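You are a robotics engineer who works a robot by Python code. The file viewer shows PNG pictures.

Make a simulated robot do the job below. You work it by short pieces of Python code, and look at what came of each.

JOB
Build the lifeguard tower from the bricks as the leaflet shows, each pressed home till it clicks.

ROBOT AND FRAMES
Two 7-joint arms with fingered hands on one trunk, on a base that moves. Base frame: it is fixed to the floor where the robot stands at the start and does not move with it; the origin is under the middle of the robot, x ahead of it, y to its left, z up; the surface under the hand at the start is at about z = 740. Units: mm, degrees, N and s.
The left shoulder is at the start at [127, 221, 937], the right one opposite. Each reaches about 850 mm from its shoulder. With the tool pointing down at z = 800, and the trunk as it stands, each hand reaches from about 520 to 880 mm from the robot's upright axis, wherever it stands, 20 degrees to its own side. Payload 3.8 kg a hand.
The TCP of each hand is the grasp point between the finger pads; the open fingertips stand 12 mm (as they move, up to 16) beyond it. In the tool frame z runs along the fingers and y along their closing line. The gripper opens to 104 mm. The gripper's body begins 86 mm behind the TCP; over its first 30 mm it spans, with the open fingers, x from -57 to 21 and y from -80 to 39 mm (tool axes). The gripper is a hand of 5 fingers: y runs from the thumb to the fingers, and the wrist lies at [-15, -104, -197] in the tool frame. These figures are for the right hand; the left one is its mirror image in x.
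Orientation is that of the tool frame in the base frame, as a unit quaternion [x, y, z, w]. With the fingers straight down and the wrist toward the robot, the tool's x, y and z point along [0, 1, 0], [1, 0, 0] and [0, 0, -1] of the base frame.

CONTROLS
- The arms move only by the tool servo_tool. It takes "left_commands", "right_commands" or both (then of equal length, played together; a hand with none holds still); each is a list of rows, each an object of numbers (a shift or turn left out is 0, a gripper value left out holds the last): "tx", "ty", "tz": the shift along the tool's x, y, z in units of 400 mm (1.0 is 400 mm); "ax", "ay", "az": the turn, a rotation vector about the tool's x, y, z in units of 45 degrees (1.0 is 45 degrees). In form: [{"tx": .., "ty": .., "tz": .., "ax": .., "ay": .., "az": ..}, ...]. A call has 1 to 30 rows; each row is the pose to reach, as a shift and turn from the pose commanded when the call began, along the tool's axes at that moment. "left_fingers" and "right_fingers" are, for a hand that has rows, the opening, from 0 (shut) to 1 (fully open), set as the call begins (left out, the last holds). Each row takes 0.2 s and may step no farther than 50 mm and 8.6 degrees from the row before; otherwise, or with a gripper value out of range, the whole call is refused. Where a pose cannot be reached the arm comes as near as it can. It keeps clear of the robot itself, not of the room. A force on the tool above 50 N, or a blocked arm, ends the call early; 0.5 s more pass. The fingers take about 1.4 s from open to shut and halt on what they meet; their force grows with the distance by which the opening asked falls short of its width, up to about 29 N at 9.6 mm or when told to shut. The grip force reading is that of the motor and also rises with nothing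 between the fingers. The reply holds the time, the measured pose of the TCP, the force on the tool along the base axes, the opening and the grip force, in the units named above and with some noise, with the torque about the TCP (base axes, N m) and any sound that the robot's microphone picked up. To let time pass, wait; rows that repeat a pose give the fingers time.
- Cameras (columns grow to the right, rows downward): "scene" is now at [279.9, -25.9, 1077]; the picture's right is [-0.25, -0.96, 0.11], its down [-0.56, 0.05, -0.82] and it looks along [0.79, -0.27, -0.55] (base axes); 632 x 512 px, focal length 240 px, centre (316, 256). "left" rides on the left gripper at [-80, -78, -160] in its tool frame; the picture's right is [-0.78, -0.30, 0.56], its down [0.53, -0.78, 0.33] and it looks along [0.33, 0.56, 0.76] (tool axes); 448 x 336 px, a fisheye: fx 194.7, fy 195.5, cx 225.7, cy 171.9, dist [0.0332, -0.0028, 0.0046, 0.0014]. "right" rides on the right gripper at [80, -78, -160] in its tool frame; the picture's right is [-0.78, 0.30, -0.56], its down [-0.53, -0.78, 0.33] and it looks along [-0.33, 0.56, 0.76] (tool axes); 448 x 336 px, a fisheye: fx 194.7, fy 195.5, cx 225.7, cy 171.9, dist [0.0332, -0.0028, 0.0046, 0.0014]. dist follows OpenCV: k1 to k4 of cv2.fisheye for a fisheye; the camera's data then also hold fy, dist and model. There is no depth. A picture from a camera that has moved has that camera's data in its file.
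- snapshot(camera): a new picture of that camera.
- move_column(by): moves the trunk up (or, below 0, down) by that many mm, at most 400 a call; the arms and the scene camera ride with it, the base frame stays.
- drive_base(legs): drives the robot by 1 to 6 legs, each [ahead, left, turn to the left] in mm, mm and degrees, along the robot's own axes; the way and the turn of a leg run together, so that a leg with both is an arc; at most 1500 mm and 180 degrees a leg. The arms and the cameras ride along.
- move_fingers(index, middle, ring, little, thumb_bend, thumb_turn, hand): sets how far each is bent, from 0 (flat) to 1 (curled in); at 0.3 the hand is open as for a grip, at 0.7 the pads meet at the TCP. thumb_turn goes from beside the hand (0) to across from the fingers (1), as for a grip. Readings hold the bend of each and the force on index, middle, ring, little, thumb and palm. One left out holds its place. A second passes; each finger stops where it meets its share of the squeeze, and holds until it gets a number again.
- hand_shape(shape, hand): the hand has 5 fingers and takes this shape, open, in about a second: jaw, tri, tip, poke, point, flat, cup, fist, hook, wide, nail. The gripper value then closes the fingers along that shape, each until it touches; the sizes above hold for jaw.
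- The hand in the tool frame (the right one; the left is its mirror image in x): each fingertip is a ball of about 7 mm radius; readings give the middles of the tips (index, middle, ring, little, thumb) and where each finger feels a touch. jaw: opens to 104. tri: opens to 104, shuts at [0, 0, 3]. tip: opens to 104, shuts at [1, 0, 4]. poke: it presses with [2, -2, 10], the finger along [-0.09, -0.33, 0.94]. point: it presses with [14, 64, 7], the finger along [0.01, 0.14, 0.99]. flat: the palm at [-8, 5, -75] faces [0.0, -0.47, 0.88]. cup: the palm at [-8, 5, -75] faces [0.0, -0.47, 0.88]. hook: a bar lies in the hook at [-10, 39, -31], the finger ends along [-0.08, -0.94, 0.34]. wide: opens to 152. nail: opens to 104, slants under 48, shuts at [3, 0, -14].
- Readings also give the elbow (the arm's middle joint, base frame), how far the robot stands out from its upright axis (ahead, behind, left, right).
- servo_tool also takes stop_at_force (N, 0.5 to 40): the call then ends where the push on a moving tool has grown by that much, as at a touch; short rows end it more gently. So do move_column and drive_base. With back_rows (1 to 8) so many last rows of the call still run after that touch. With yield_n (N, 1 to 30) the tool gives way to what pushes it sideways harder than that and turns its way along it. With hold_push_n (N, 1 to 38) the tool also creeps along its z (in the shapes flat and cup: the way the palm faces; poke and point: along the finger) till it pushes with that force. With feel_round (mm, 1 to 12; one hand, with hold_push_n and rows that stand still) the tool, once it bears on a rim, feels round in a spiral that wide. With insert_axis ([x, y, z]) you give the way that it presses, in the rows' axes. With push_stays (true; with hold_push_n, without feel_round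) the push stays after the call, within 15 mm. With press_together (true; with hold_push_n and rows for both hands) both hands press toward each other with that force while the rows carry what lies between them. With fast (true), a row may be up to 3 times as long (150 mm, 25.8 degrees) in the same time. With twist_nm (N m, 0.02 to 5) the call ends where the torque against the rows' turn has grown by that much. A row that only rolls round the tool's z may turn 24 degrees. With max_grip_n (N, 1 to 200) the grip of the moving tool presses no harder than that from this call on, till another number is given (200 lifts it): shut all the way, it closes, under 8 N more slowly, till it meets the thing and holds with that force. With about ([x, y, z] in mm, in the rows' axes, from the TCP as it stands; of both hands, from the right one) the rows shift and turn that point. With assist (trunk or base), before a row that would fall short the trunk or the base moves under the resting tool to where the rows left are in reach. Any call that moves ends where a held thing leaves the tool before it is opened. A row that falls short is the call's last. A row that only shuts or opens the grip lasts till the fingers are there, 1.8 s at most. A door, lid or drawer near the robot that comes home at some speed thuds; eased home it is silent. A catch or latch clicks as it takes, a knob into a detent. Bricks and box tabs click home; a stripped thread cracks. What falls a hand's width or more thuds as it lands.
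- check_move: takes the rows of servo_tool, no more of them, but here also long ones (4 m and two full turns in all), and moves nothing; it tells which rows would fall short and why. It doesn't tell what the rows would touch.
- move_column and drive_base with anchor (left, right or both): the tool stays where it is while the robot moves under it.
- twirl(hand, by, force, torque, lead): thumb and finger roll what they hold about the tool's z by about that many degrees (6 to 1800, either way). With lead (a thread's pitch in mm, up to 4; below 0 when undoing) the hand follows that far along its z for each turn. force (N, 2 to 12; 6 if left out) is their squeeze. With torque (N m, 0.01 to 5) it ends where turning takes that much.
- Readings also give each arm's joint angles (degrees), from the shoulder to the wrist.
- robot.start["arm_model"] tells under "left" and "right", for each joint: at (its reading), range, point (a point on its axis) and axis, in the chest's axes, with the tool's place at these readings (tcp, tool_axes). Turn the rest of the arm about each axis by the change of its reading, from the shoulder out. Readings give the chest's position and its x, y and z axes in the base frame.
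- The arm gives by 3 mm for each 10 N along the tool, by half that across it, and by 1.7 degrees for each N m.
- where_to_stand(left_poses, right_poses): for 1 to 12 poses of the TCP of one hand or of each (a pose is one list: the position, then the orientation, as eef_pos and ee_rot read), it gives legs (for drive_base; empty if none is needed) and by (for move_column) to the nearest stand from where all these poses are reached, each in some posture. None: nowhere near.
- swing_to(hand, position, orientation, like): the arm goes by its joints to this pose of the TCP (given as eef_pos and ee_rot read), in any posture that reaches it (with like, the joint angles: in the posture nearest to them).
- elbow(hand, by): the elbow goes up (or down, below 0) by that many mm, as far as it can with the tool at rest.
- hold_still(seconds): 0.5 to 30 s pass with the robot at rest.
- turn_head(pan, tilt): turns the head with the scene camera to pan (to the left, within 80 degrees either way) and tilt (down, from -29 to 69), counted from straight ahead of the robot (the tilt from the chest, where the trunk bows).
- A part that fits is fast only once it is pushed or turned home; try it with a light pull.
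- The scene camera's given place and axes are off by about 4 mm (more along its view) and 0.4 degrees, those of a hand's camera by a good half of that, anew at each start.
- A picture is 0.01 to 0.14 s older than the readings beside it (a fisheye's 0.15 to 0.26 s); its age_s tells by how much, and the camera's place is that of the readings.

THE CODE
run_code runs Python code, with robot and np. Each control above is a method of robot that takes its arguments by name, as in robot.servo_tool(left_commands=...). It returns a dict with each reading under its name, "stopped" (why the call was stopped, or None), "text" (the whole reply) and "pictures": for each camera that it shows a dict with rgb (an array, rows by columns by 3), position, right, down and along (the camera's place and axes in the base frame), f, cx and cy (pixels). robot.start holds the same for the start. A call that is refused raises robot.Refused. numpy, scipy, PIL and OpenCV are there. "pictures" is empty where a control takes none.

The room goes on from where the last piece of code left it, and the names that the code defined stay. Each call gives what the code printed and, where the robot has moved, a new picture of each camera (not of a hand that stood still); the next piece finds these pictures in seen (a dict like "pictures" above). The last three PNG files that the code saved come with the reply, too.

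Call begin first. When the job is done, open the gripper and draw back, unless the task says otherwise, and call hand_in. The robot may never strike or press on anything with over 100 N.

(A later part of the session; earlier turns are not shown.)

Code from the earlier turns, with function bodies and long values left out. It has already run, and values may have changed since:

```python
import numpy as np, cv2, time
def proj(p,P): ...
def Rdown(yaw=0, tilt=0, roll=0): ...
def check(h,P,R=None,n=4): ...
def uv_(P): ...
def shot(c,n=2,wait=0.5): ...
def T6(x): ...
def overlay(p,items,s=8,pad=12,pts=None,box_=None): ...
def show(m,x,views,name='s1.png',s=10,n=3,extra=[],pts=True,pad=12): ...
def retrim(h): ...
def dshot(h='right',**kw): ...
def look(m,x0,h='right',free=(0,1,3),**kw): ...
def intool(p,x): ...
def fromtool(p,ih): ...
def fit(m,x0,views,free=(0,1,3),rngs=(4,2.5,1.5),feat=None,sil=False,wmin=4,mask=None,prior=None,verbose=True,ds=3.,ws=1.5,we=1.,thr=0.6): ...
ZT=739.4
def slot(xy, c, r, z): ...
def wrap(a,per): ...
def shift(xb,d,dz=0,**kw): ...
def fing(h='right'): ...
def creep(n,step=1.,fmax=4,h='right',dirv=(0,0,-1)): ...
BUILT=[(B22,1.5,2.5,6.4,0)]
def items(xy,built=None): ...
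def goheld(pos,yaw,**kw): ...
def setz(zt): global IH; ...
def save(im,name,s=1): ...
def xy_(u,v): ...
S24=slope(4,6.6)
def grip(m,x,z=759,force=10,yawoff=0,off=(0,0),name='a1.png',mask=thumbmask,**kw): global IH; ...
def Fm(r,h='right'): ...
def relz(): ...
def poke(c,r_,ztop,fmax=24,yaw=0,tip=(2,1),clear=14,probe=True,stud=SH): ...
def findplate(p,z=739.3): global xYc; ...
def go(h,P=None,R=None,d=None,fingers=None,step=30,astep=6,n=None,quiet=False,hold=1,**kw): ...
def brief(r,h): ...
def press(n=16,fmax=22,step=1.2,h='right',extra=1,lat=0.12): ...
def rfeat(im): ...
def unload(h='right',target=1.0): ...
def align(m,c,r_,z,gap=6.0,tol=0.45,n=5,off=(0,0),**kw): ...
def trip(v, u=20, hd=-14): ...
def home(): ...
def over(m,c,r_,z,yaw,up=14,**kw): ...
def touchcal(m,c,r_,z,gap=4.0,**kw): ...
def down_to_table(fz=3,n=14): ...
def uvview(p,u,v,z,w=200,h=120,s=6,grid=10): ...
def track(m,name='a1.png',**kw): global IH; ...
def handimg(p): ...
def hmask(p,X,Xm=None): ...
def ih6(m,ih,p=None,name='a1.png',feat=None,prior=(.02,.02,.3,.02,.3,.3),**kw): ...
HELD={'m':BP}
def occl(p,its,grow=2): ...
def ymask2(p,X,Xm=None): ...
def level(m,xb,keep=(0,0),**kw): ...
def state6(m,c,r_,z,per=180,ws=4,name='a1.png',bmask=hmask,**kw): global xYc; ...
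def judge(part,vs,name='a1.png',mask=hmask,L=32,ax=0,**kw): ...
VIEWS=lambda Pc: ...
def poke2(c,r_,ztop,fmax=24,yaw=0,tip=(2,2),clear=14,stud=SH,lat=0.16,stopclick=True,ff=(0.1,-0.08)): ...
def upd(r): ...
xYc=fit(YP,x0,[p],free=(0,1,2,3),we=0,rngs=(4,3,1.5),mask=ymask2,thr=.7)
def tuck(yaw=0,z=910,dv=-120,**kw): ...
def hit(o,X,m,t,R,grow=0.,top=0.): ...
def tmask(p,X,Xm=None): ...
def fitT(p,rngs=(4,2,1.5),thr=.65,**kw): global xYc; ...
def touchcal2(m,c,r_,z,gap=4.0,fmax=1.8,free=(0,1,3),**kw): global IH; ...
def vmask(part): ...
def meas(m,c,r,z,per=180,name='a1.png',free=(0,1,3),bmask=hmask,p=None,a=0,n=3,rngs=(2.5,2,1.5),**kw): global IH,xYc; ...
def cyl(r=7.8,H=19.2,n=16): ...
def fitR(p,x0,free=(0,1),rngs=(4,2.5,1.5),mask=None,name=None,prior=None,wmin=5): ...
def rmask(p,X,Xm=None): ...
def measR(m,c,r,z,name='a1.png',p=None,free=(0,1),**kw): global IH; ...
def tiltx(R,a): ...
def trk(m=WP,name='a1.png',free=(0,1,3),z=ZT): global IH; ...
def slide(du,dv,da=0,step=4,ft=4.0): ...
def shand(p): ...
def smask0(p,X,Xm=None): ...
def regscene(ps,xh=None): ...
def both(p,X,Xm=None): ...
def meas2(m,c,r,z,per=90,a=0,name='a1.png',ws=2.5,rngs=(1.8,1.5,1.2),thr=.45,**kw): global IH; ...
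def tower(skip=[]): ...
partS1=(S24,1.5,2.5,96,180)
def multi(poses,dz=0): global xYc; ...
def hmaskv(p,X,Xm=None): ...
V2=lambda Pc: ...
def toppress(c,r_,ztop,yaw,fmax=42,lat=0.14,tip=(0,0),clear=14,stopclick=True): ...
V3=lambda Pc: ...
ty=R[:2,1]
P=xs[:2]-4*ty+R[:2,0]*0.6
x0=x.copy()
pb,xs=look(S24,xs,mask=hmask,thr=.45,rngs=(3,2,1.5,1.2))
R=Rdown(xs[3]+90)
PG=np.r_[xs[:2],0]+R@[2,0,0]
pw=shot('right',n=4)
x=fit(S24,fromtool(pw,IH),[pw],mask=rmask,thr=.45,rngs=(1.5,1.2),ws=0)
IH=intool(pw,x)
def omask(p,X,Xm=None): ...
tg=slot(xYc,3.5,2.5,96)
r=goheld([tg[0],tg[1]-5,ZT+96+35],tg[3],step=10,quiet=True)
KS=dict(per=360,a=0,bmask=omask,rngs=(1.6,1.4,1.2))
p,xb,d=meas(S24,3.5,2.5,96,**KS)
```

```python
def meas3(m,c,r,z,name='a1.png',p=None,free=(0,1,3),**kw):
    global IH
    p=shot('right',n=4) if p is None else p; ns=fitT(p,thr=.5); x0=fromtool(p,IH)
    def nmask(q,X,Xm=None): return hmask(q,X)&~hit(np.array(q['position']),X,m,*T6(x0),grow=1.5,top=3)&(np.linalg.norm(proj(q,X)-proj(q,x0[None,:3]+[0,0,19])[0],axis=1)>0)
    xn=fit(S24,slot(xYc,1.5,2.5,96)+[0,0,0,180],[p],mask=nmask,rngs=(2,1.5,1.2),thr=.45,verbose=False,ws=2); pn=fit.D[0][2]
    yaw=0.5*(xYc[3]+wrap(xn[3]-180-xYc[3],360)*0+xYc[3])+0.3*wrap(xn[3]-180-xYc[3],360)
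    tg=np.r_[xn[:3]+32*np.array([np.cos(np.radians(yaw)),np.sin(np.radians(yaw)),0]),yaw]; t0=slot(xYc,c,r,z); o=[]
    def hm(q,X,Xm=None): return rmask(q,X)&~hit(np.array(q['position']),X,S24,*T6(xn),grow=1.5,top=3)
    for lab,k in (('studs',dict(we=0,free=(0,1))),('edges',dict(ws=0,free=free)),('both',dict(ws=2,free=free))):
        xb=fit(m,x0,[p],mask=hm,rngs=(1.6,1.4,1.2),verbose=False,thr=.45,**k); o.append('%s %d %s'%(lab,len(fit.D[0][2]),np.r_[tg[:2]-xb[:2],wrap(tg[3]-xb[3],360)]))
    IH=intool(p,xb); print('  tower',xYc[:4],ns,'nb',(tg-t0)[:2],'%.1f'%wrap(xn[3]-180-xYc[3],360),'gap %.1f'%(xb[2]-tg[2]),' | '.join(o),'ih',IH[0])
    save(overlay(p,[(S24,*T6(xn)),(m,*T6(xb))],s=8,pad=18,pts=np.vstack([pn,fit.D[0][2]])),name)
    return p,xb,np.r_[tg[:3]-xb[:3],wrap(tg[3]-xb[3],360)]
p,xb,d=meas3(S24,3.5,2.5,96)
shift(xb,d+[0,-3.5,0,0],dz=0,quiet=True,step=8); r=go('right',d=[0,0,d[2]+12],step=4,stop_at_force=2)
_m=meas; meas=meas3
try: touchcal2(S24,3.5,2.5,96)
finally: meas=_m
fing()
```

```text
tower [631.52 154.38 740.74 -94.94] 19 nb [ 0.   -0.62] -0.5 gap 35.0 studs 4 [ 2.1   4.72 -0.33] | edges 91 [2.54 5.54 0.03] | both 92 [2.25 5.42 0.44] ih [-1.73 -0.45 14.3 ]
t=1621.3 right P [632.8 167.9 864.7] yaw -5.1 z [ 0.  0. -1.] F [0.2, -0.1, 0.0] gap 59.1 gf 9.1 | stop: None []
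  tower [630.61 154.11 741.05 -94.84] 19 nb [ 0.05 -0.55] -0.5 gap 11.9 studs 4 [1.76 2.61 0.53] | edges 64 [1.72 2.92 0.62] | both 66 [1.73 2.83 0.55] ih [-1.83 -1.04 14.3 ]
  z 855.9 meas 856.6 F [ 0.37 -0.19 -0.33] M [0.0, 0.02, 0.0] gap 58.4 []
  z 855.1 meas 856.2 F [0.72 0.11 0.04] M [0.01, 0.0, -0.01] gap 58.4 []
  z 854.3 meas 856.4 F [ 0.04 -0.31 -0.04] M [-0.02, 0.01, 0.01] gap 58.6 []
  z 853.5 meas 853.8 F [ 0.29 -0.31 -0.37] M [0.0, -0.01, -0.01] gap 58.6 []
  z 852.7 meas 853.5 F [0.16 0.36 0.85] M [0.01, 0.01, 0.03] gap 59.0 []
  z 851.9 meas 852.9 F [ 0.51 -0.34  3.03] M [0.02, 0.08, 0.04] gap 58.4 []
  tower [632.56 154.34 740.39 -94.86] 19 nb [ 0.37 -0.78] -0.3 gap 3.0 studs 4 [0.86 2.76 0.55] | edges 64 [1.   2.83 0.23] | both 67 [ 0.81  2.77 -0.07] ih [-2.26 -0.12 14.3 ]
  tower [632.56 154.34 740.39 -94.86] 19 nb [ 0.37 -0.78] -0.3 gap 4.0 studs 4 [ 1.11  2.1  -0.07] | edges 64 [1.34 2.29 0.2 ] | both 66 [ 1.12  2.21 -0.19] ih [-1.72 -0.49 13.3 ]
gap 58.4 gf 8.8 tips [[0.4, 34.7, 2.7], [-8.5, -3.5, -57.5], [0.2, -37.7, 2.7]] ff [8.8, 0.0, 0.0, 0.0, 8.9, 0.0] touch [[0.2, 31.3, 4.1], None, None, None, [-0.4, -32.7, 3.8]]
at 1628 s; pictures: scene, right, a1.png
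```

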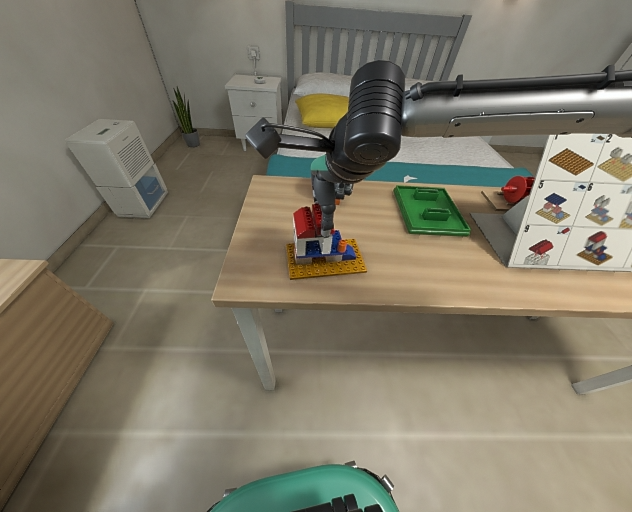

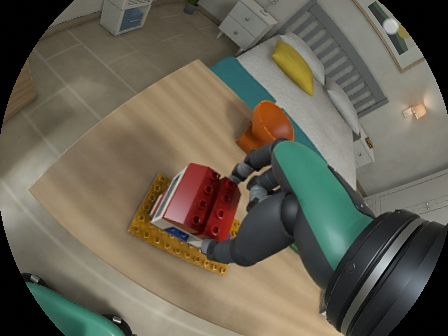

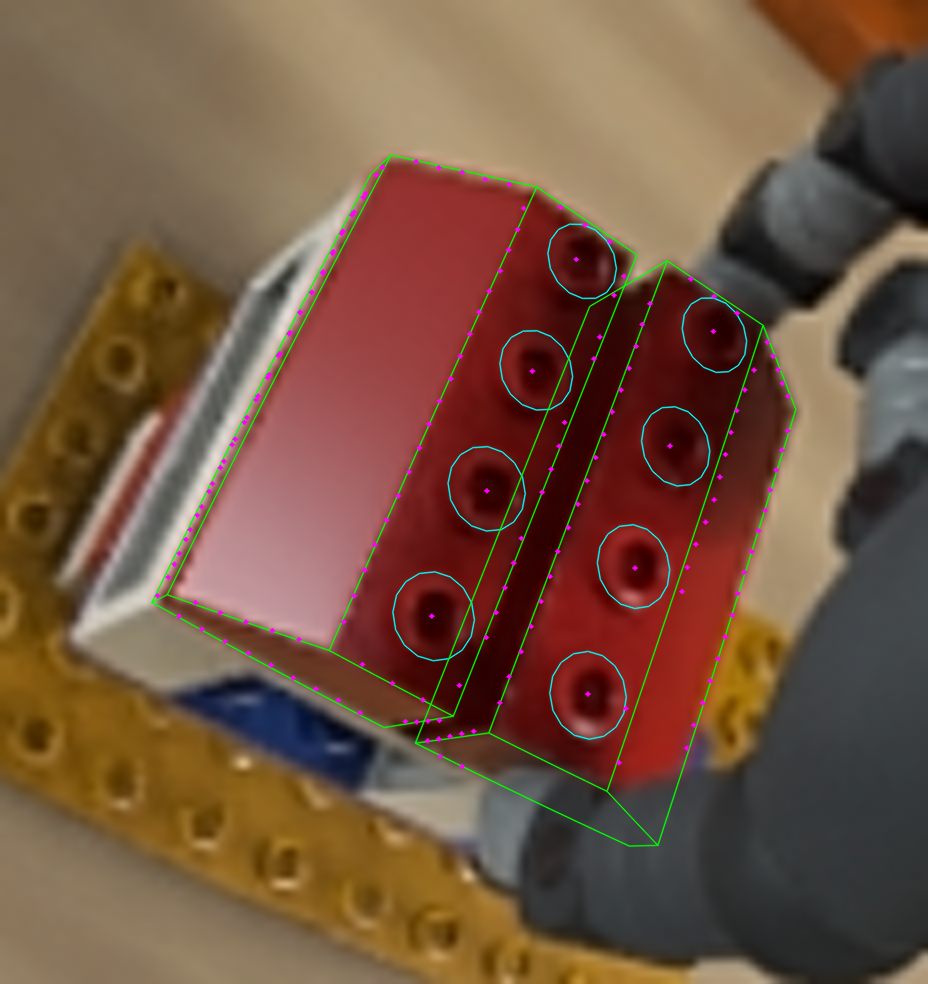

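```python
setz(13.7); measure=meas3
p,xb,d=align(S24,3.5,2.5,96,gap=6,tol=0.55,off=(0,-0.1),n=6)
go('right',d=[d[0]*.5,d[1]*.5,-1],n=2,quiet=True)
r=creep(9,step=0.8,fmax=3.5)
p,xb,d=meas3(S24,3.5,2.5,96)
```

```text
tower [631.07 152.77 740.25 -95.08] 19 nb [ 0.11 -0.82] -0.5 gap 7.5 studs 3 [ 1.57  1.73 -0.38] | edges 62 [1.94 1.98 0.33] | both 67 [1.72 1.96 0.07] ih [-1.7  -0.73 13.7 ]
  tower [632.28 154.72 739.95 -94.9 ] 18 nb [ 0.19 -1.04] -0.4 gap 6.1 studs 4 [ 0.55 -0.8   0.17] | edges 57 [ 1.24 -0.45  0.85] | both 62 [ 0.63 -0.51  0.44] ih [-1.25 -0.99 13.7 ]
  tower [631.23 153.51 742.01 -94.91] 18 nb [ 0.24 -0.64] -0.6 gap 6.0 studs 4 [-1.01 -0.25 -0.09] | edges 57 [-0.95  0.56 -0.72] | both 64 [-1.38  0.47 -0.93] ih [-1.92 -0.79 13.7 ]
  tower [630.98 154.52 739.98 -95.02] 19 nb [ 0.08 -0.73] -0.7 gap 5.9 studs 4 [-0.57  1.82 -0.21] | edges 59 [0.03 2.25 0.96] | both 62 [-0.5   2.23  0.59] ih [-1.42 -0.85 13.7 ]
  tower [632.02 154.77 739.91 -95.04] 19 nb [ 0.19 -0.85] -0.5 gap 7.0 studs 4 [ 0.14 -0.87  0.04] | edges 54 [ 0.75 -0.61  0.18] | both 58 [ 0.07 -0.65 -0.32] ih [-1.57 -0.77 13.7 ]
  tower [630.15 155.8  739.21 -95.06] 19 nb [ 0.29 -0.79] -0.5 gap 5.6 studs 4 [ 0.42 -0.06 -0.39] | edges 58 [1.25 0.16 0.1 ] | both 61 [ 0.47  0.13 -0.41] ih [-1.58 -0.8  13.7 ]
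  z 852.6 meas 854.1 F [ 0.37  0.06 -0.12] M [0.0, 0.02, -0.03] gap 58.2 []
  z 851.8 meas 852.3 F [-0.11  0.47  2.58] M [0.01, 0.02, 0.02] gap 58.2 []
  z 851.0 meas 852.2 F [0.1  0.74 3.36] M [-0.03, 0.03, -0.01] gap 58.2 []
  z 850.2 meas 851.8 F [-0.77  0.53  4.73] M [0.01, 0.0, -0.02] gap 58.0 []
  tower [631.39 153.89 739.51 -95.  ] 19 nb [ 0.3  -0.94] -0.3 gap 3.1 studs 3 [ 0.09 -0.31 -0.19] | edges 58 [ 0.64 -0.05 -0.05] | both 64 [ 0.24 -0.11 -0.02] ih [-2.1  -0.74 13.7 ]
at 1642 s; pictures: scene, right, a1.png
```

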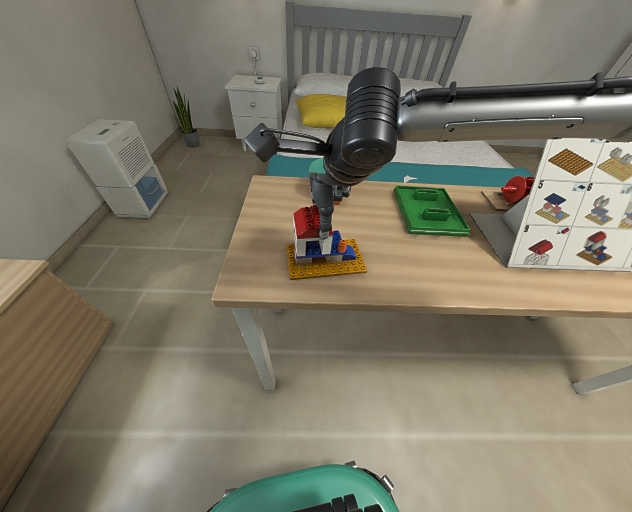

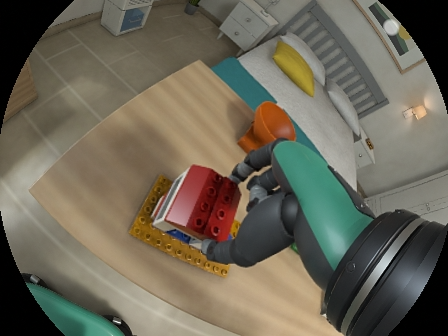

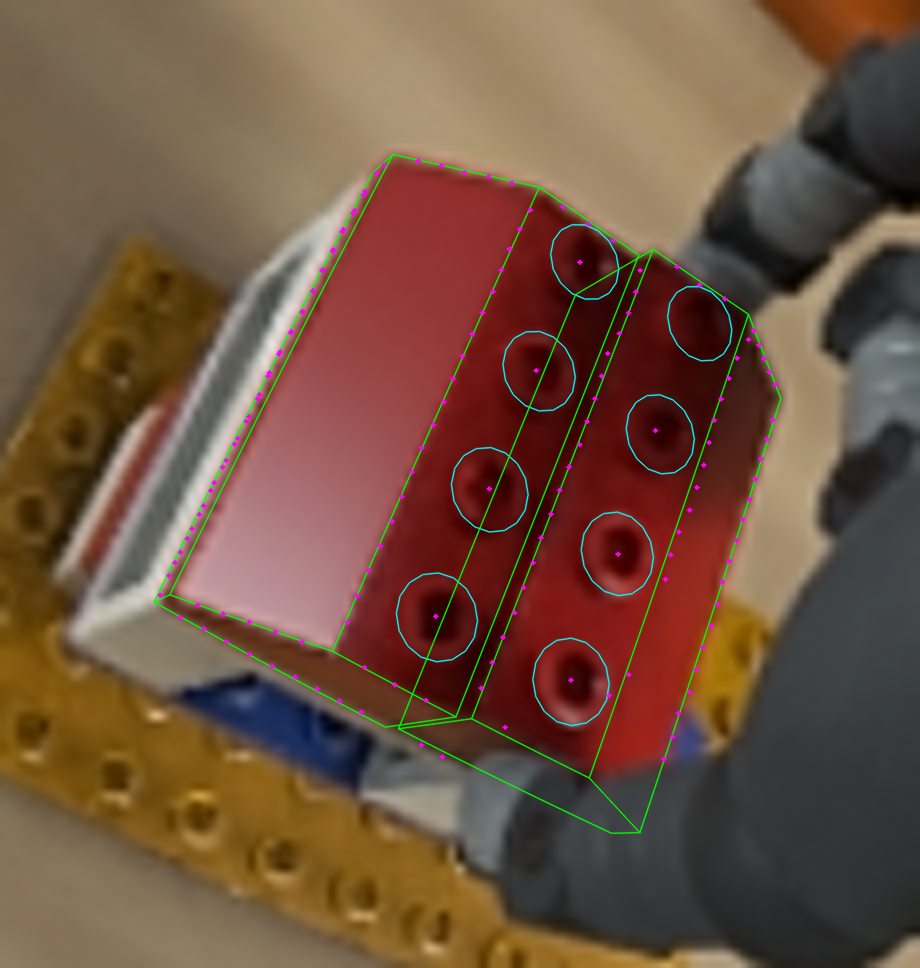

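```python
c=press(n=4,fmax=7,step=1.0)
unload(target=0.8)
r=go('right',fingers=0.64,hold=4,quiet=True); r=go('right',fingers=0.82,hold=3,quiet=True); fing()
r=go('right',d=[0,0,45],step=8,quiet=True); HELD['m']=None
partS2=(S24,3.5,2.5,96,0); Pc=slot(xYc,3.5,2.5,115)[:3]; BUILT.append(partS2); LOOSE=[partS2[1:]]
V4=lambda Pc:[(Pc+[20,-80,38],Rdown(0)),(Pc+[60,-140,40],Rdown(0)),(Pc+[-55,-70,30],Rdown(0)),(Pc+[-20,-120,8],Rdown(45)),(Pc+[30,-130,0],Rdown(75))]
vs=multi(V4(Pc)); x=judge(partS2,vs,mask=vmask(partS2),L=24,ax=1); x=judge(partS1,vs,mask=vmask(partS1),L=24,ax=1,name='s1.png'); x=judge(partS2,vs,mask=vmask(partS2),L=8,ax=0)
```

```text
z 849.2 meas 851.8 F [-0.46 -0.08  4.57] M [-0.01, 0.03, -0.01] gap 58.0 []
  z 848.2 meas 852.5 F [-1.1  -1.02  5.84] M [-0.02, 0.05, -0.04] gap 57.9 []
  z 847.2 meas 852.3 F [-0.97  0.12  7.4 ] M [-0.02, 0.06, 0.0] gap 57.9 []
unloaded [0.46 0.86 1.38] []
gap 85.0 gf 0.0 tips [[0.3, 49.1, 3.9], [-8.7, -4.7, -47.7], [0.4, -51.2, 3.0]] ff [0.0, 0.0, 0.0, 0.1, 0.1, 0.0] touch None
  tower [630.38 153.11 741.91 -94.94] 23
  tower [630.9  154.04 739.44 -95.07] 28
  tower [630.66 154.42 737.66 -94.78] 23
  tower [630.38 153.56 738.33 -95.12] 27
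  tower [631.44 153.46 739.39 -95.13] 32
   studs off [0.26 0.07 2.8  0.29] [-0.24  0.33] 20 end gaps [2.9, 2.7]
   edges off [-0.07 -0.29  3.43  0.3 ] [-0.85 -0.91] 398 end gaps [3.8, 3.1]
   all off [-0.01 -0.31  3.27  0.32] [-0.56 -0.64] 419 end gaps [3.5, 3.0]
   studs off [ 0.08 -0.28  0.15  0.4 ] [ 0.1  -0.09] 20 end gaps [0.1, 0.2]
   edges off [ 0.26 -0.61  0.45 -0.01] [0.19 0.06] 360 end gaps [0.4, 0.5]
   all off [ 0.24 -0.5   0.16  0.02] [-0.13  0.22] 383 end gaps [0.2, 0.1]
   studs off [0.26 0.07 2.8  0.29] [-0.24  0.33] 20 end gaps [2.9, 2.8]
   edges off [-0.07 -0.29  3.43  0.3 ] [-0.85 -0.91] 398 end gaps [3.3, 3.6]
   all off [-0.01 -0.31  3.27  0.32] [-0.56 -0.64] 419 end gaps [3.2, 3.4]
at 1660 s; pictures: scene, right, s1.png, a1.png
```

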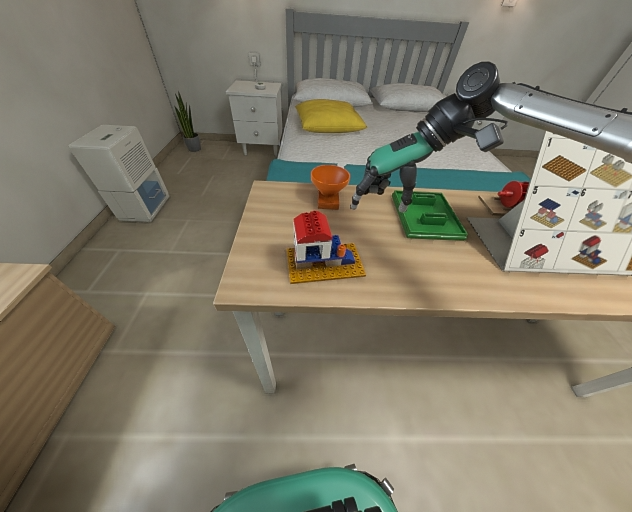

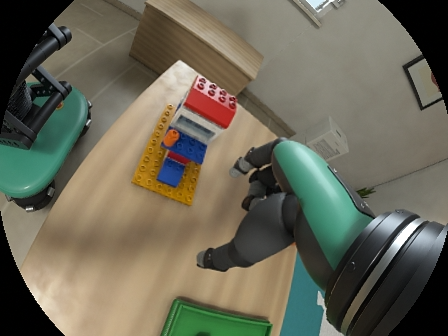

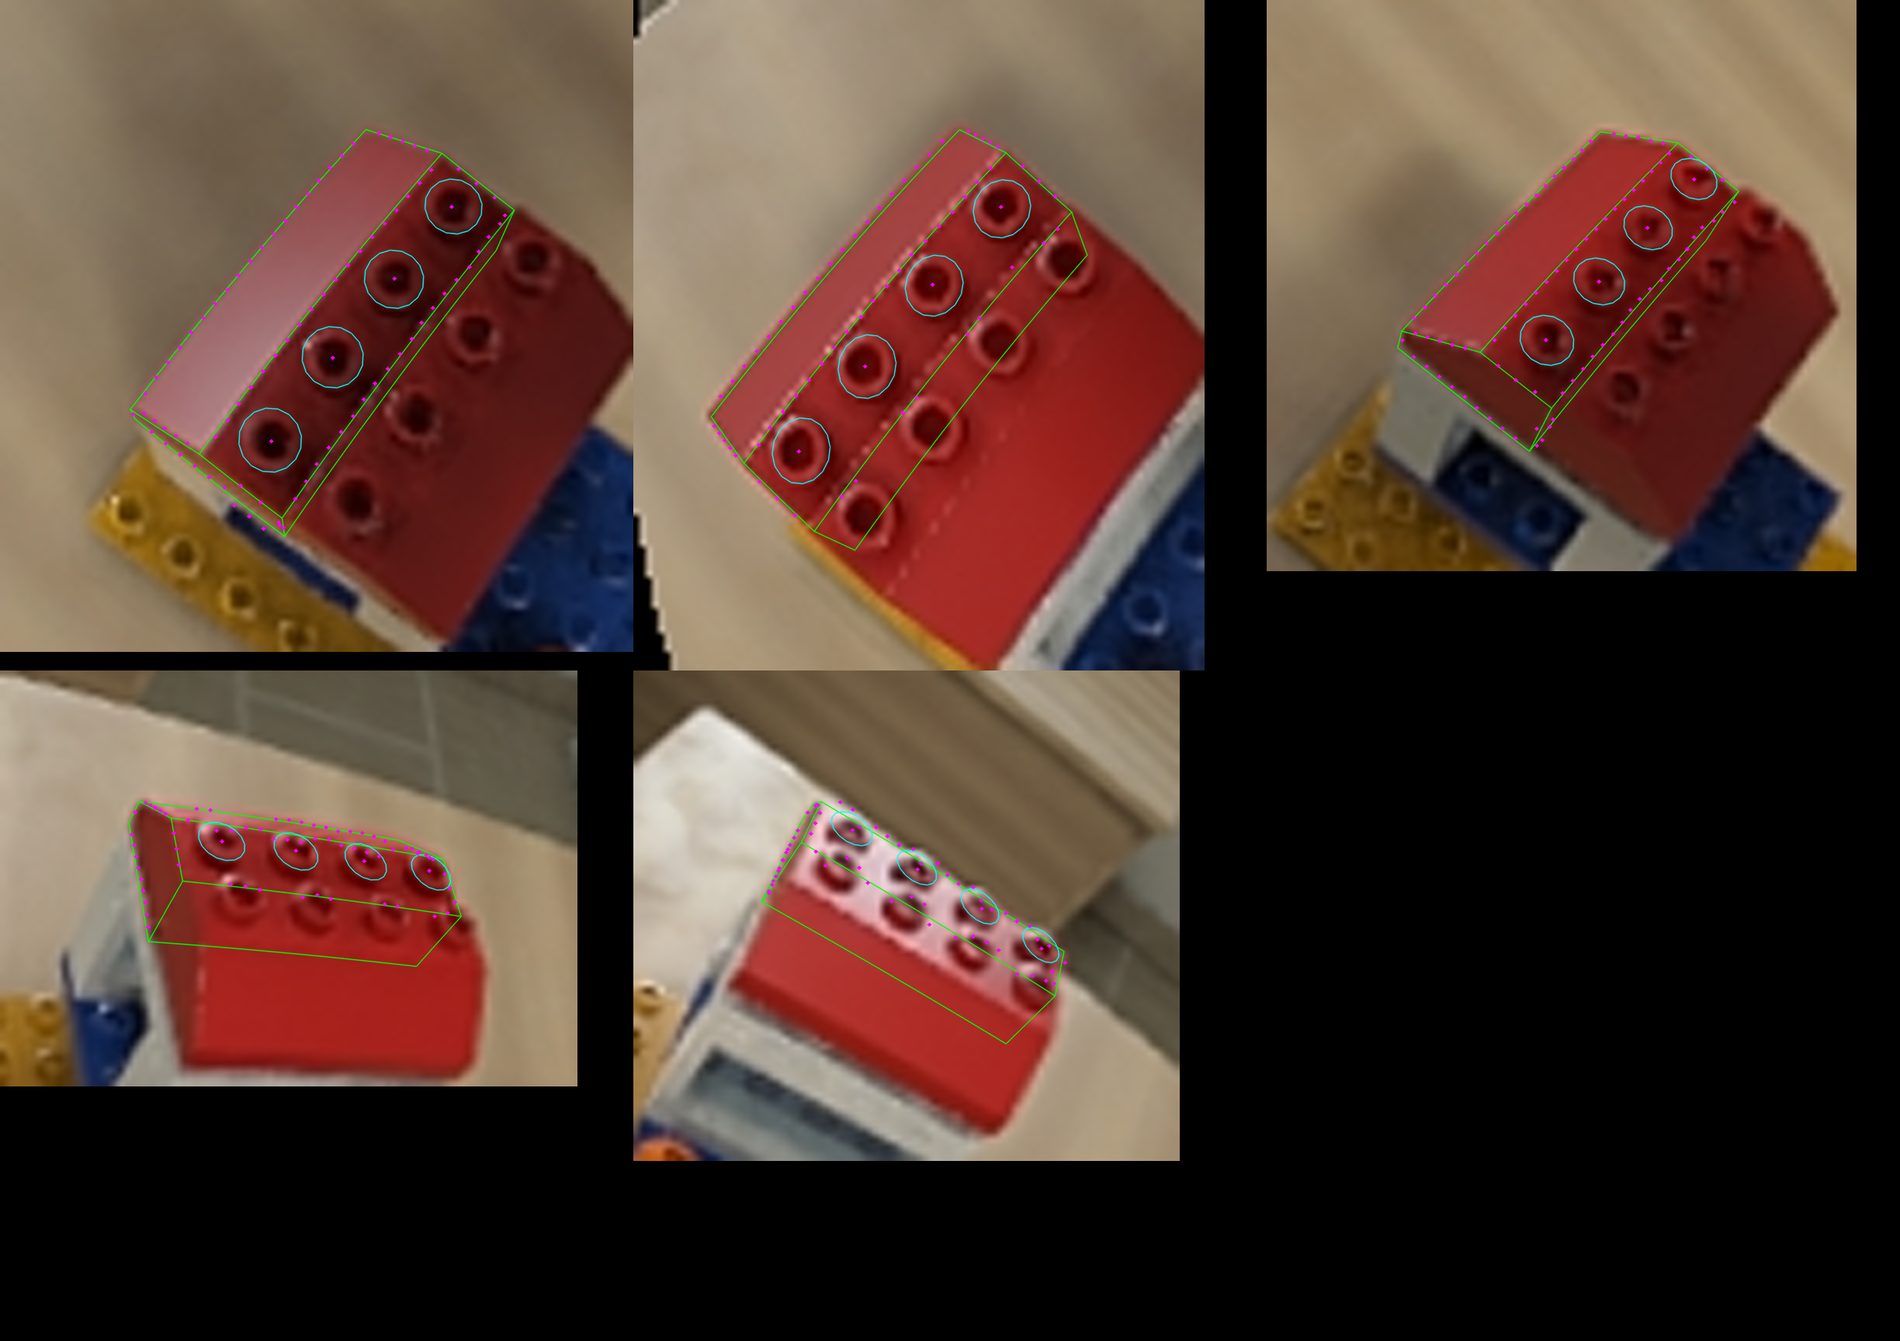

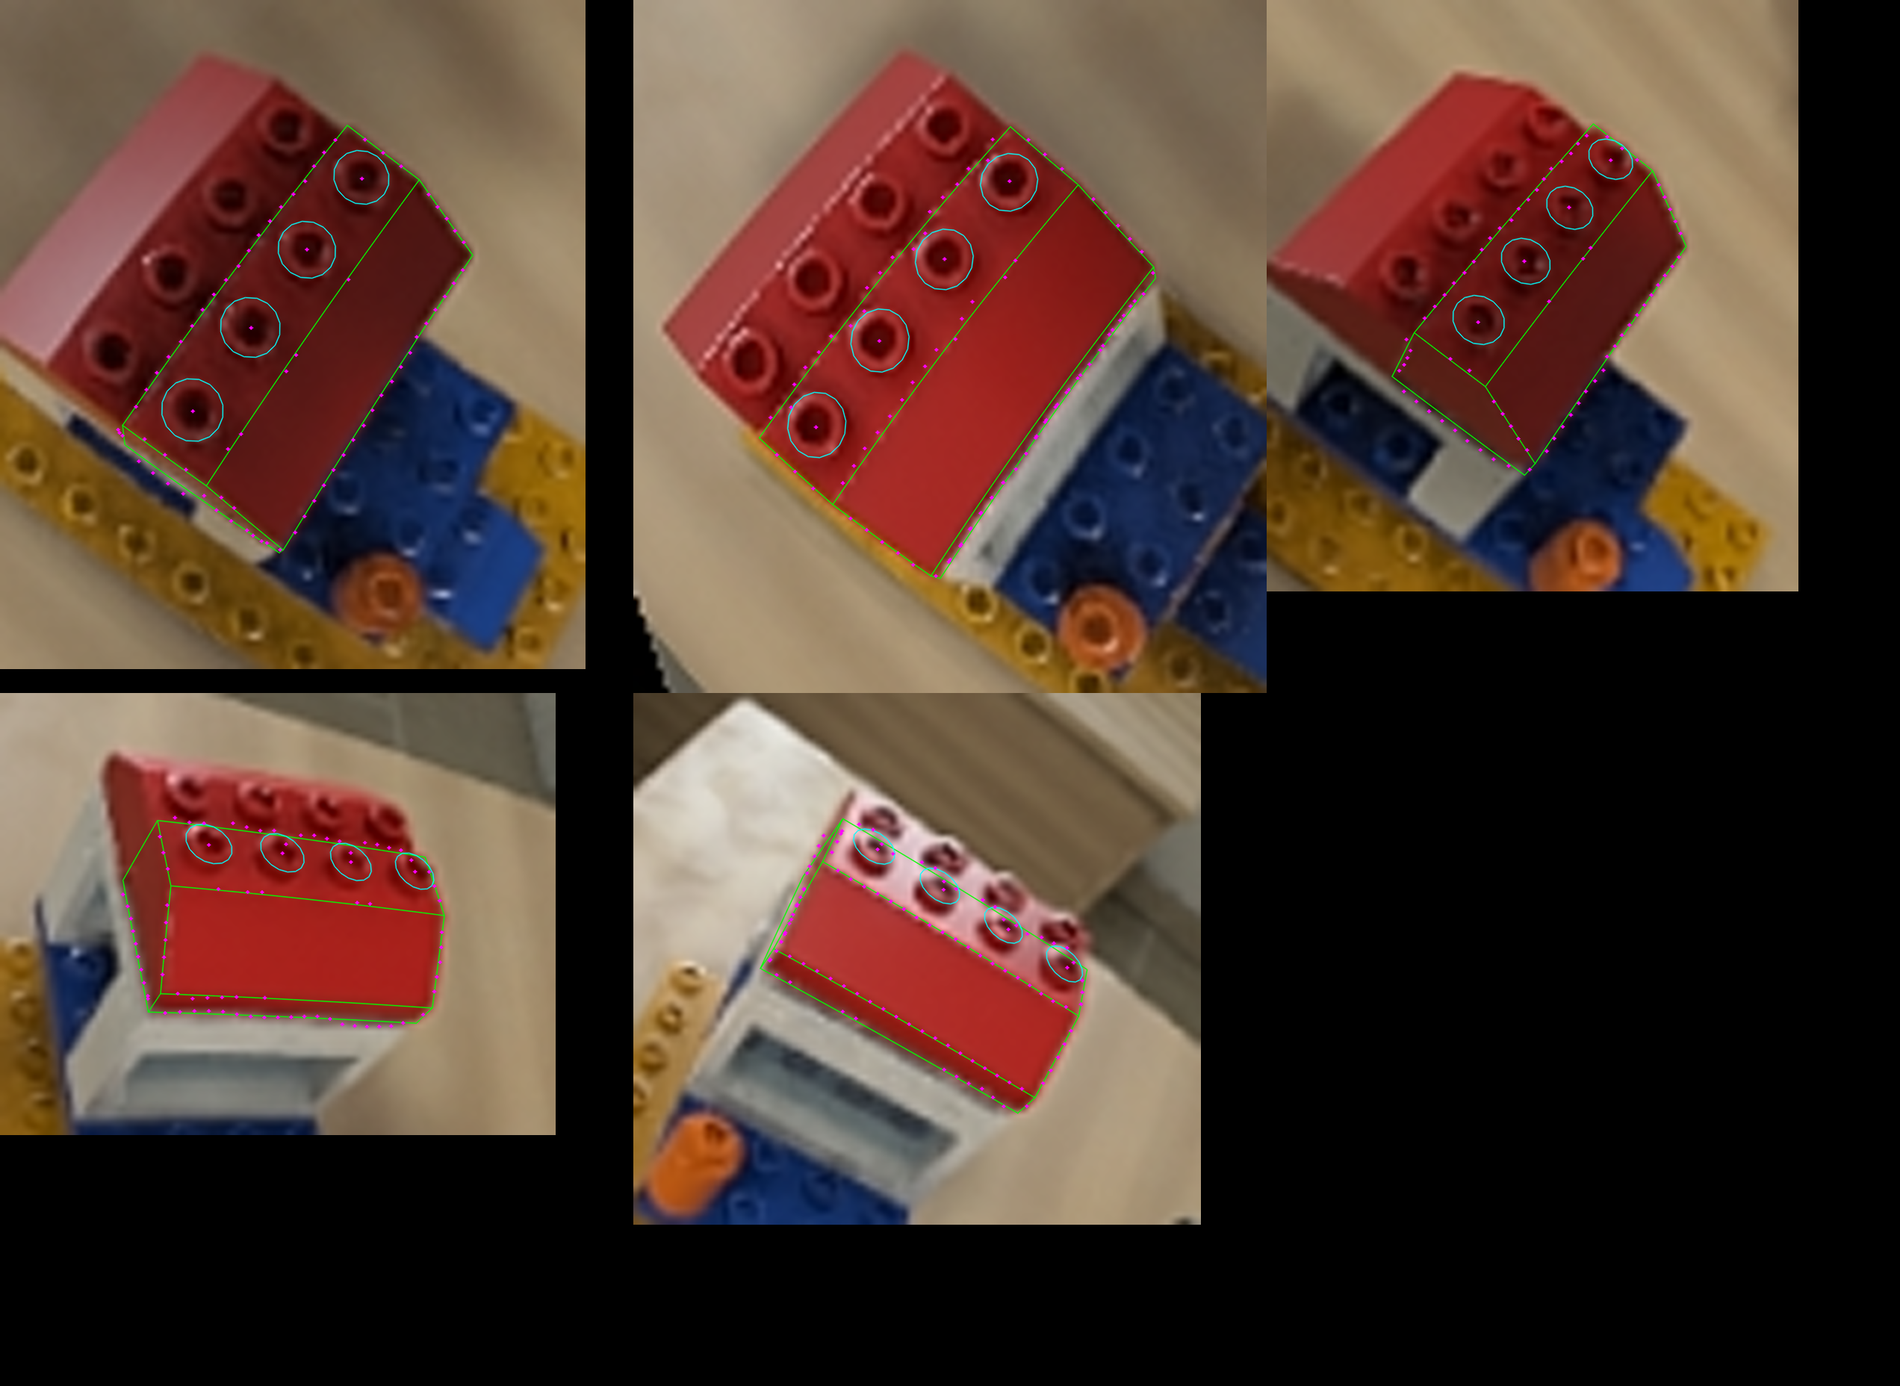

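```python
r=go('right',d=[0,0,60],quiet=True)
upd(robot.hand_shape(shape='tri',hand='right')); upd(robot.hold_still(seconds=1.5)); r=go('right',Pc+[0,-40,65],Rdown(0),fingers=0.4,hold=4,quiet=True)
r=go('right',fingers=0.0,max_grip_n=12,hold=8,quiet=True); fing()
print(check('right',Pc+[0,0,55],Rdown(-95)).split('\n')[0], check('right',Pc+[0,0,-12],Rdown(-95)).split('\n')[0])
r=go('right',Pc+[0,-3,55],Rdown(-95),astep=5); print(retrim('right'))
p=shot('right'); print(fitT(p,rngs=(5,3,2),thr=.55),xYc); save(overlay(p,items(xYc)[-2:]+items(xYc)[:1],s=6,pad=15,pts=fit.D[0][2]),'a2.png')
```

```text
gap 0.2 gf 11.9 tips [[8.9, 3.0, 4.1], [-8.6, 1.7, 3.1], [0.2, -3.2, 1.6]] ff [0.1, 0.0, 0.0, 0.1, 0.0, 0.0] touch None
every row is in reach every row is in reach
t=1676.8 right P [632.1 168.2 909.6] yaw -95.3 z [ 0. -0. -1.] F [0.3, -0.6, -0.2] gap 0.2 gf 11.9 | stop: None []
[-0.68  0.43 -0.15]
17 [633.61 152.07 743.21 -94.7    0.     0.  ]
at 1677 s; pictures: scene, right, a2.png
```

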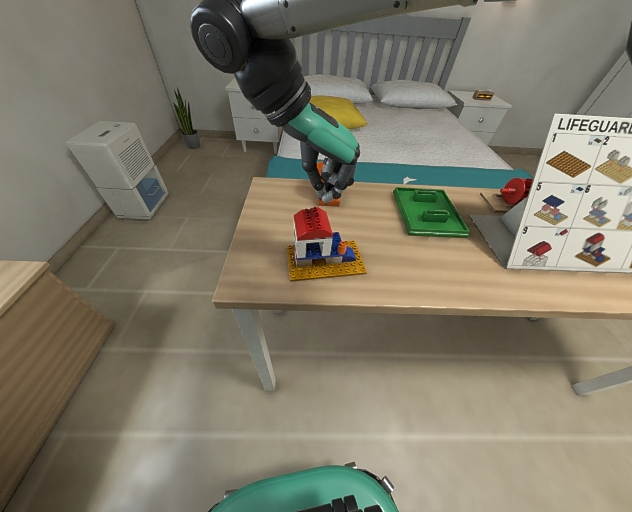

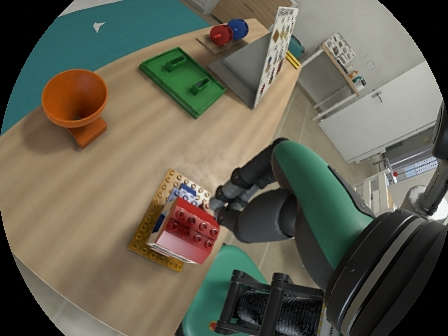

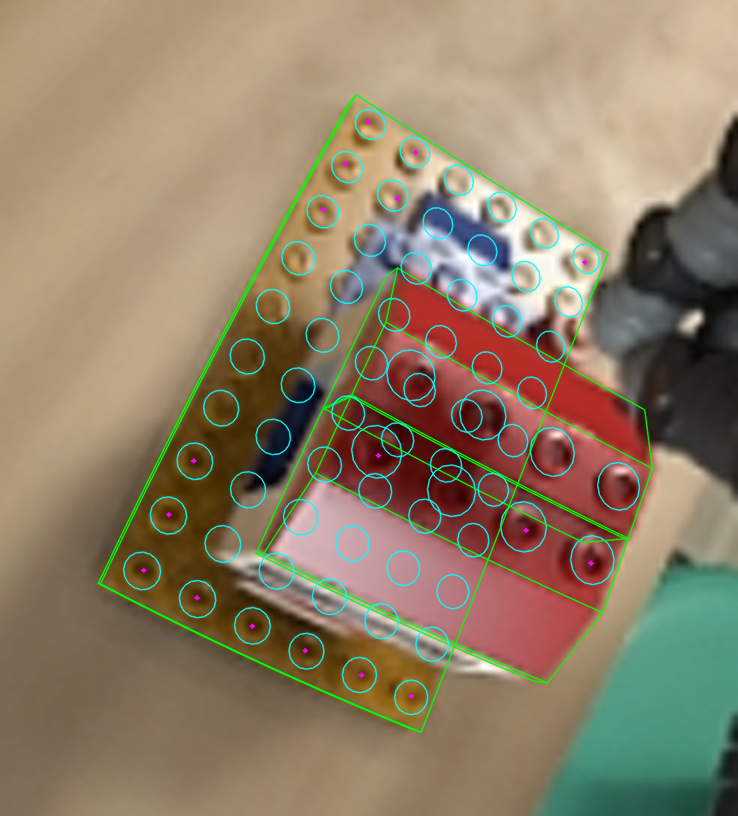

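```python
_fitT=fitT
def fitT(p,rngs=(4,2,1.5),thr=.65,**kw):
    global xYc
    x0=np.array(xYc); x0[2]=739.8; xYc=x0
    for rg in rngs: xYc=fit(tower(),xYc,[p],free=(0,1,3),we=0,rngs=(rg,),mask=tmask,thr=thr,verbose=False,**kw)
    print('   ',xYc[:4]); return len(fit.D[0][2])
try:
    fitT(p,thr=.55)
    snd=toppress(3.5+3/16,2.5,96+22.5,-95,fmax=42)
finally: fitT=_fitT
```

```text
[632.68 151.82 739.8  -94.81]
    [632.63 152.82 739.8  -94.96]
  to go [ -0.69   1.68 -19.91] 17
    [631.74 152.43 739.8  -95.04]
  to go [ -0.34  -0.26 -20.32] 16
   >> 1691.0 ['heard: click']
press 3.6875 2.5 log [(0.3, 872.0), (1.4, 870.7), (2.6, 870.3), (4.8, 870.2), (6.7, 868.4), (10.6, 868.2), (14.0, 867.9), (16.6, 867.6), (18.1, 869.1), (19.7, 865.9), (23.3, 865.6, 'heard: click'), (26.3, 865.1)] F [ 1.42  1.07 26.27] moved [  0.43   1.13 -20.8 ]
gap 0.2 gf 5.0 tips [[8.6, 3.4, 3.7], [-9.2, 3.0, 4.0], [0.3, -2.5, 1.5]] ff [0.1, 0.0, 0.0, 0.0, 38.7, 0.0] touch [None, None, None, None, [4.0, -2.0, 7.2]]
at 1700 s; pictures: scene, right, a1.png
```

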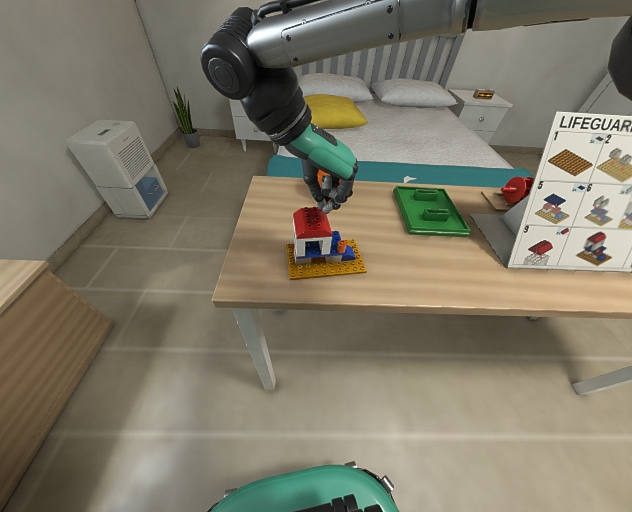

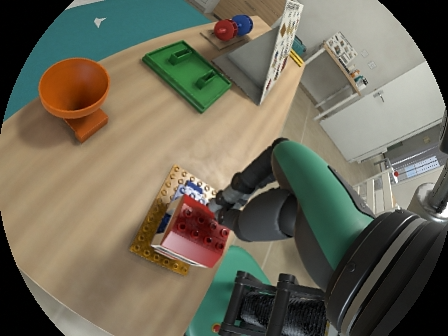

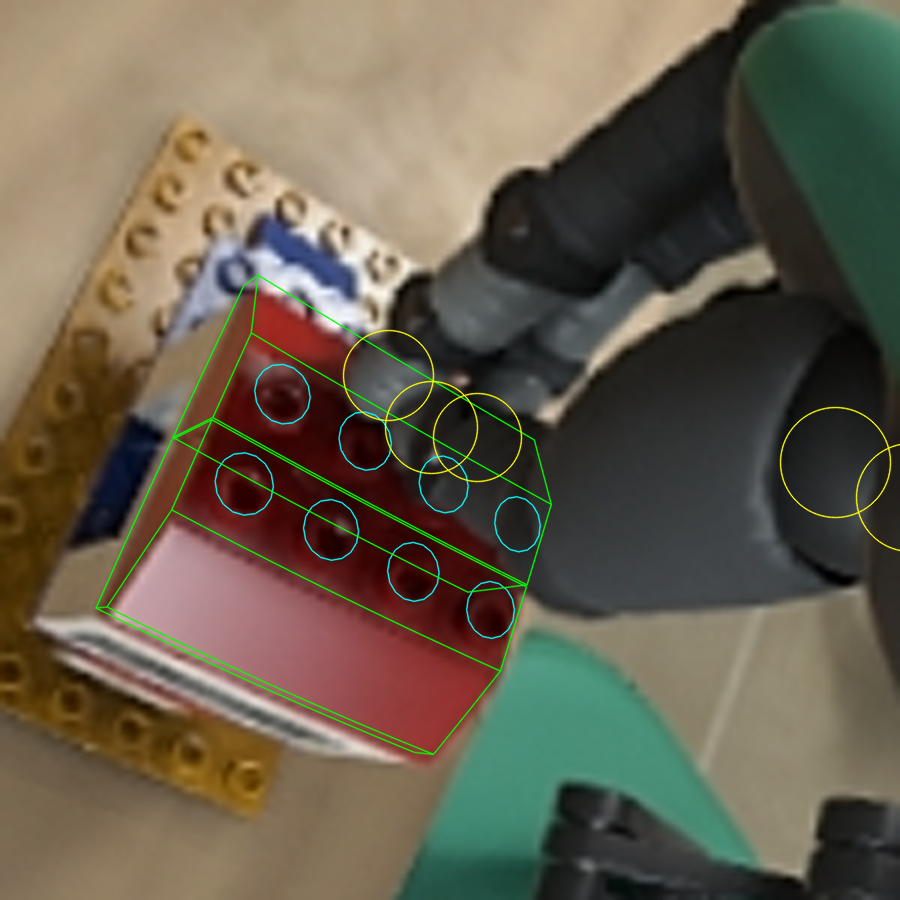

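```python
import inspect
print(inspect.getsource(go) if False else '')
LOOSE=[]
r=go('right',d=[0,0,30])
print(r['text'] if isinstance(r,dict) else r)
```

```text
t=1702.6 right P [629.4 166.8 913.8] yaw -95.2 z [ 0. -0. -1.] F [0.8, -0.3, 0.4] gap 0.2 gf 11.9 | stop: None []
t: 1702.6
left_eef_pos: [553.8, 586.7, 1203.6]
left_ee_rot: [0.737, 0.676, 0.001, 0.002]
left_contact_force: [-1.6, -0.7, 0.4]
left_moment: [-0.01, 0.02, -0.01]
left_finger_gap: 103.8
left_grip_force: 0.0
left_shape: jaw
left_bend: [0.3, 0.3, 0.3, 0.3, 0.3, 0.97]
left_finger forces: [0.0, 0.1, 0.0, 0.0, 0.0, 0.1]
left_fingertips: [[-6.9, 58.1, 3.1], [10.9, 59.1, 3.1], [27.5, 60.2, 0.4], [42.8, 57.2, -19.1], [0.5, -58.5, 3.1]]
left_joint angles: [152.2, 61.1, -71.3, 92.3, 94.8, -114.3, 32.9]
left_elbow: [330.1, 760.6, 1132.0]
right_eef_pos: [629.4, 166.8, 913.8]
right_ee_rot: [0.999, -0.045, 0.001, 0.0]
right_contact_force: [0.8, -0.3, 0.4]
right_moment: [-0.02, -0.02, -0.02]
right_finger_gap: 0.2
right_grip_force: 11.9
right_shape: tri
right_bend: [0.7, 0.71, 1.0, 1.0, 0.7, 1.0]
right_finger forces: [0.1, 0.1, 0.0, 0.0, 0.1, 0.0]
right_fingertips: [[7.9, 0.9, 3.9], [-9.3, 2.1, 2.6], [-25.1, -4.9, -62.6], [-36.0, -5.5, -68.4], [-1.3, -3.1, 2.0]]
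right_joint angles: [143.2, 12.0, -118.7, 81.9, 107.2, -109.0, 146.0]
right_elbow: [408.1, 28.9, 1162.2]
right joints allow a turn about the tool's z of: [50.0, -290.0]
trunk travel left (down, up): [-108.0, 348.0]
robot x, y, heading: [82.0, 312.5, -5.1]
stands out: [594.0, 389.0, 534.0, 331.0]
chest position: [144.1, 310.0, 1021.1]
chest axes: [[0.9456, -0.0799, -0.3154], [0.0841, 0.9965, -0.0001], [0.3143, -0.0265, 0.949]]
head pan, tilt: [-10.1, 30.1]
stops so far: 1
at 1703 s; pictures: scene, right
```

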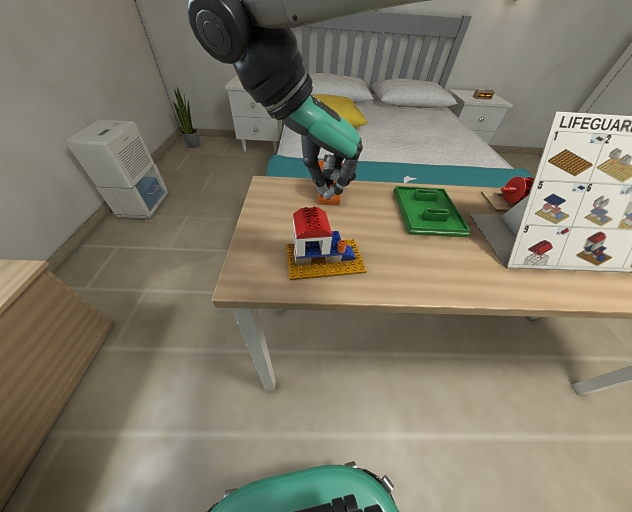

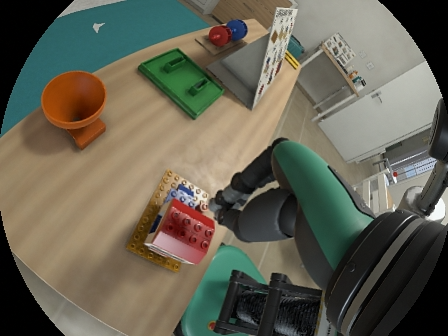

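```python
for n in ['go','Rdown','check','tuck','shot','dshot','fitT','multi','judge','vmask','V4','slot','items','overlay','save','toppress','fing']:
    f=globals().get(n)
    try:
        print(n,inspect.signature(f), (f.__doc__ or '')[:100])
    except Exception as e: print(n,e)
Pc=slot(xYc,3.5,2.5,115)[:3]; print(Pc)
print(V4(Pc))
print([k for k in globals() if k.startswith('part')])
print(xYc)
```

```text
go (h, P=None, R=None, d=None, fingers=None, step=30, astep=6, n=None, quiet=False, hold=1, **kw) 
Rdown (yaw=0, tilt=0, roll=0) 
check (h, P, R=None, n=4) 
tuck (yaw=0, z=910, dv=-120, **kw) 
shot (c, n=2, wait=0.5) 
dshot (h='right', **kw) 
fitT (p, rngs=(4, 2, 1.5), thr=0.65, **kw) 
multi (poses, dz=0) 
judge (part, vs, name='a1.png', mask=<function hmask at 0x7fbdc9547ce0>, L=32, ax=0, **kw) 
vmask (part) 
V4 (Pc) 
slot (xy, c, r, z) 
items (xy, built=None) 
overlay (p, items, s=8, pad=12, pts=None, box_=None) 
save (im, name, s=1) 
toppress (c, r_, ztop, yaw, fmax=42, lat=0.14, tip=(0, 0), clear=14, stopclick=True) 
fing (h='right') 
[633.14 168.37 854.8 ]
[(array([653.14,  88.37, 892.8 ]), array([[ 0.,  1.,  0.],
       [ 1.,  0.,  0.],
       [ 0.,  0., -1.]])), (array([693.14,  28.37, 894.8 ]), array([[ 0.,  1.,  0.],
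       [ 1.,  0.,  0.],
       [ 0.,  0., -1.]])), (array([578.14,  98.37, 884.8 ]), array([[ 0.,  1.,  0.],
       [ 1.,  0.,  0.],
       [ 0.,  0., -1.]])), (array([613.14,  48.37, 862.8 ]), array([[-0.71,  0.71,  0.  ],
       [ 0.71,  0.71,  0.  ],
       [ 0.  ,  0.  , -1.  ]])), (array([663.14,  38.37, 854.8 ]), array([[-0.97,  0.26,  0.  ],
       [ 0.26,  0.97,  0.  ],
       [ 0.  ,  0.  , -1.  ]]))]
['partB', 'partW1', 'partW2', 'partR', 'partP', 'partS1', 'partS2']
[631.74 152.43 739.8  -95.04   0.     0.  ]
at 1703 s; pictures: none, as the robot has not moved
```

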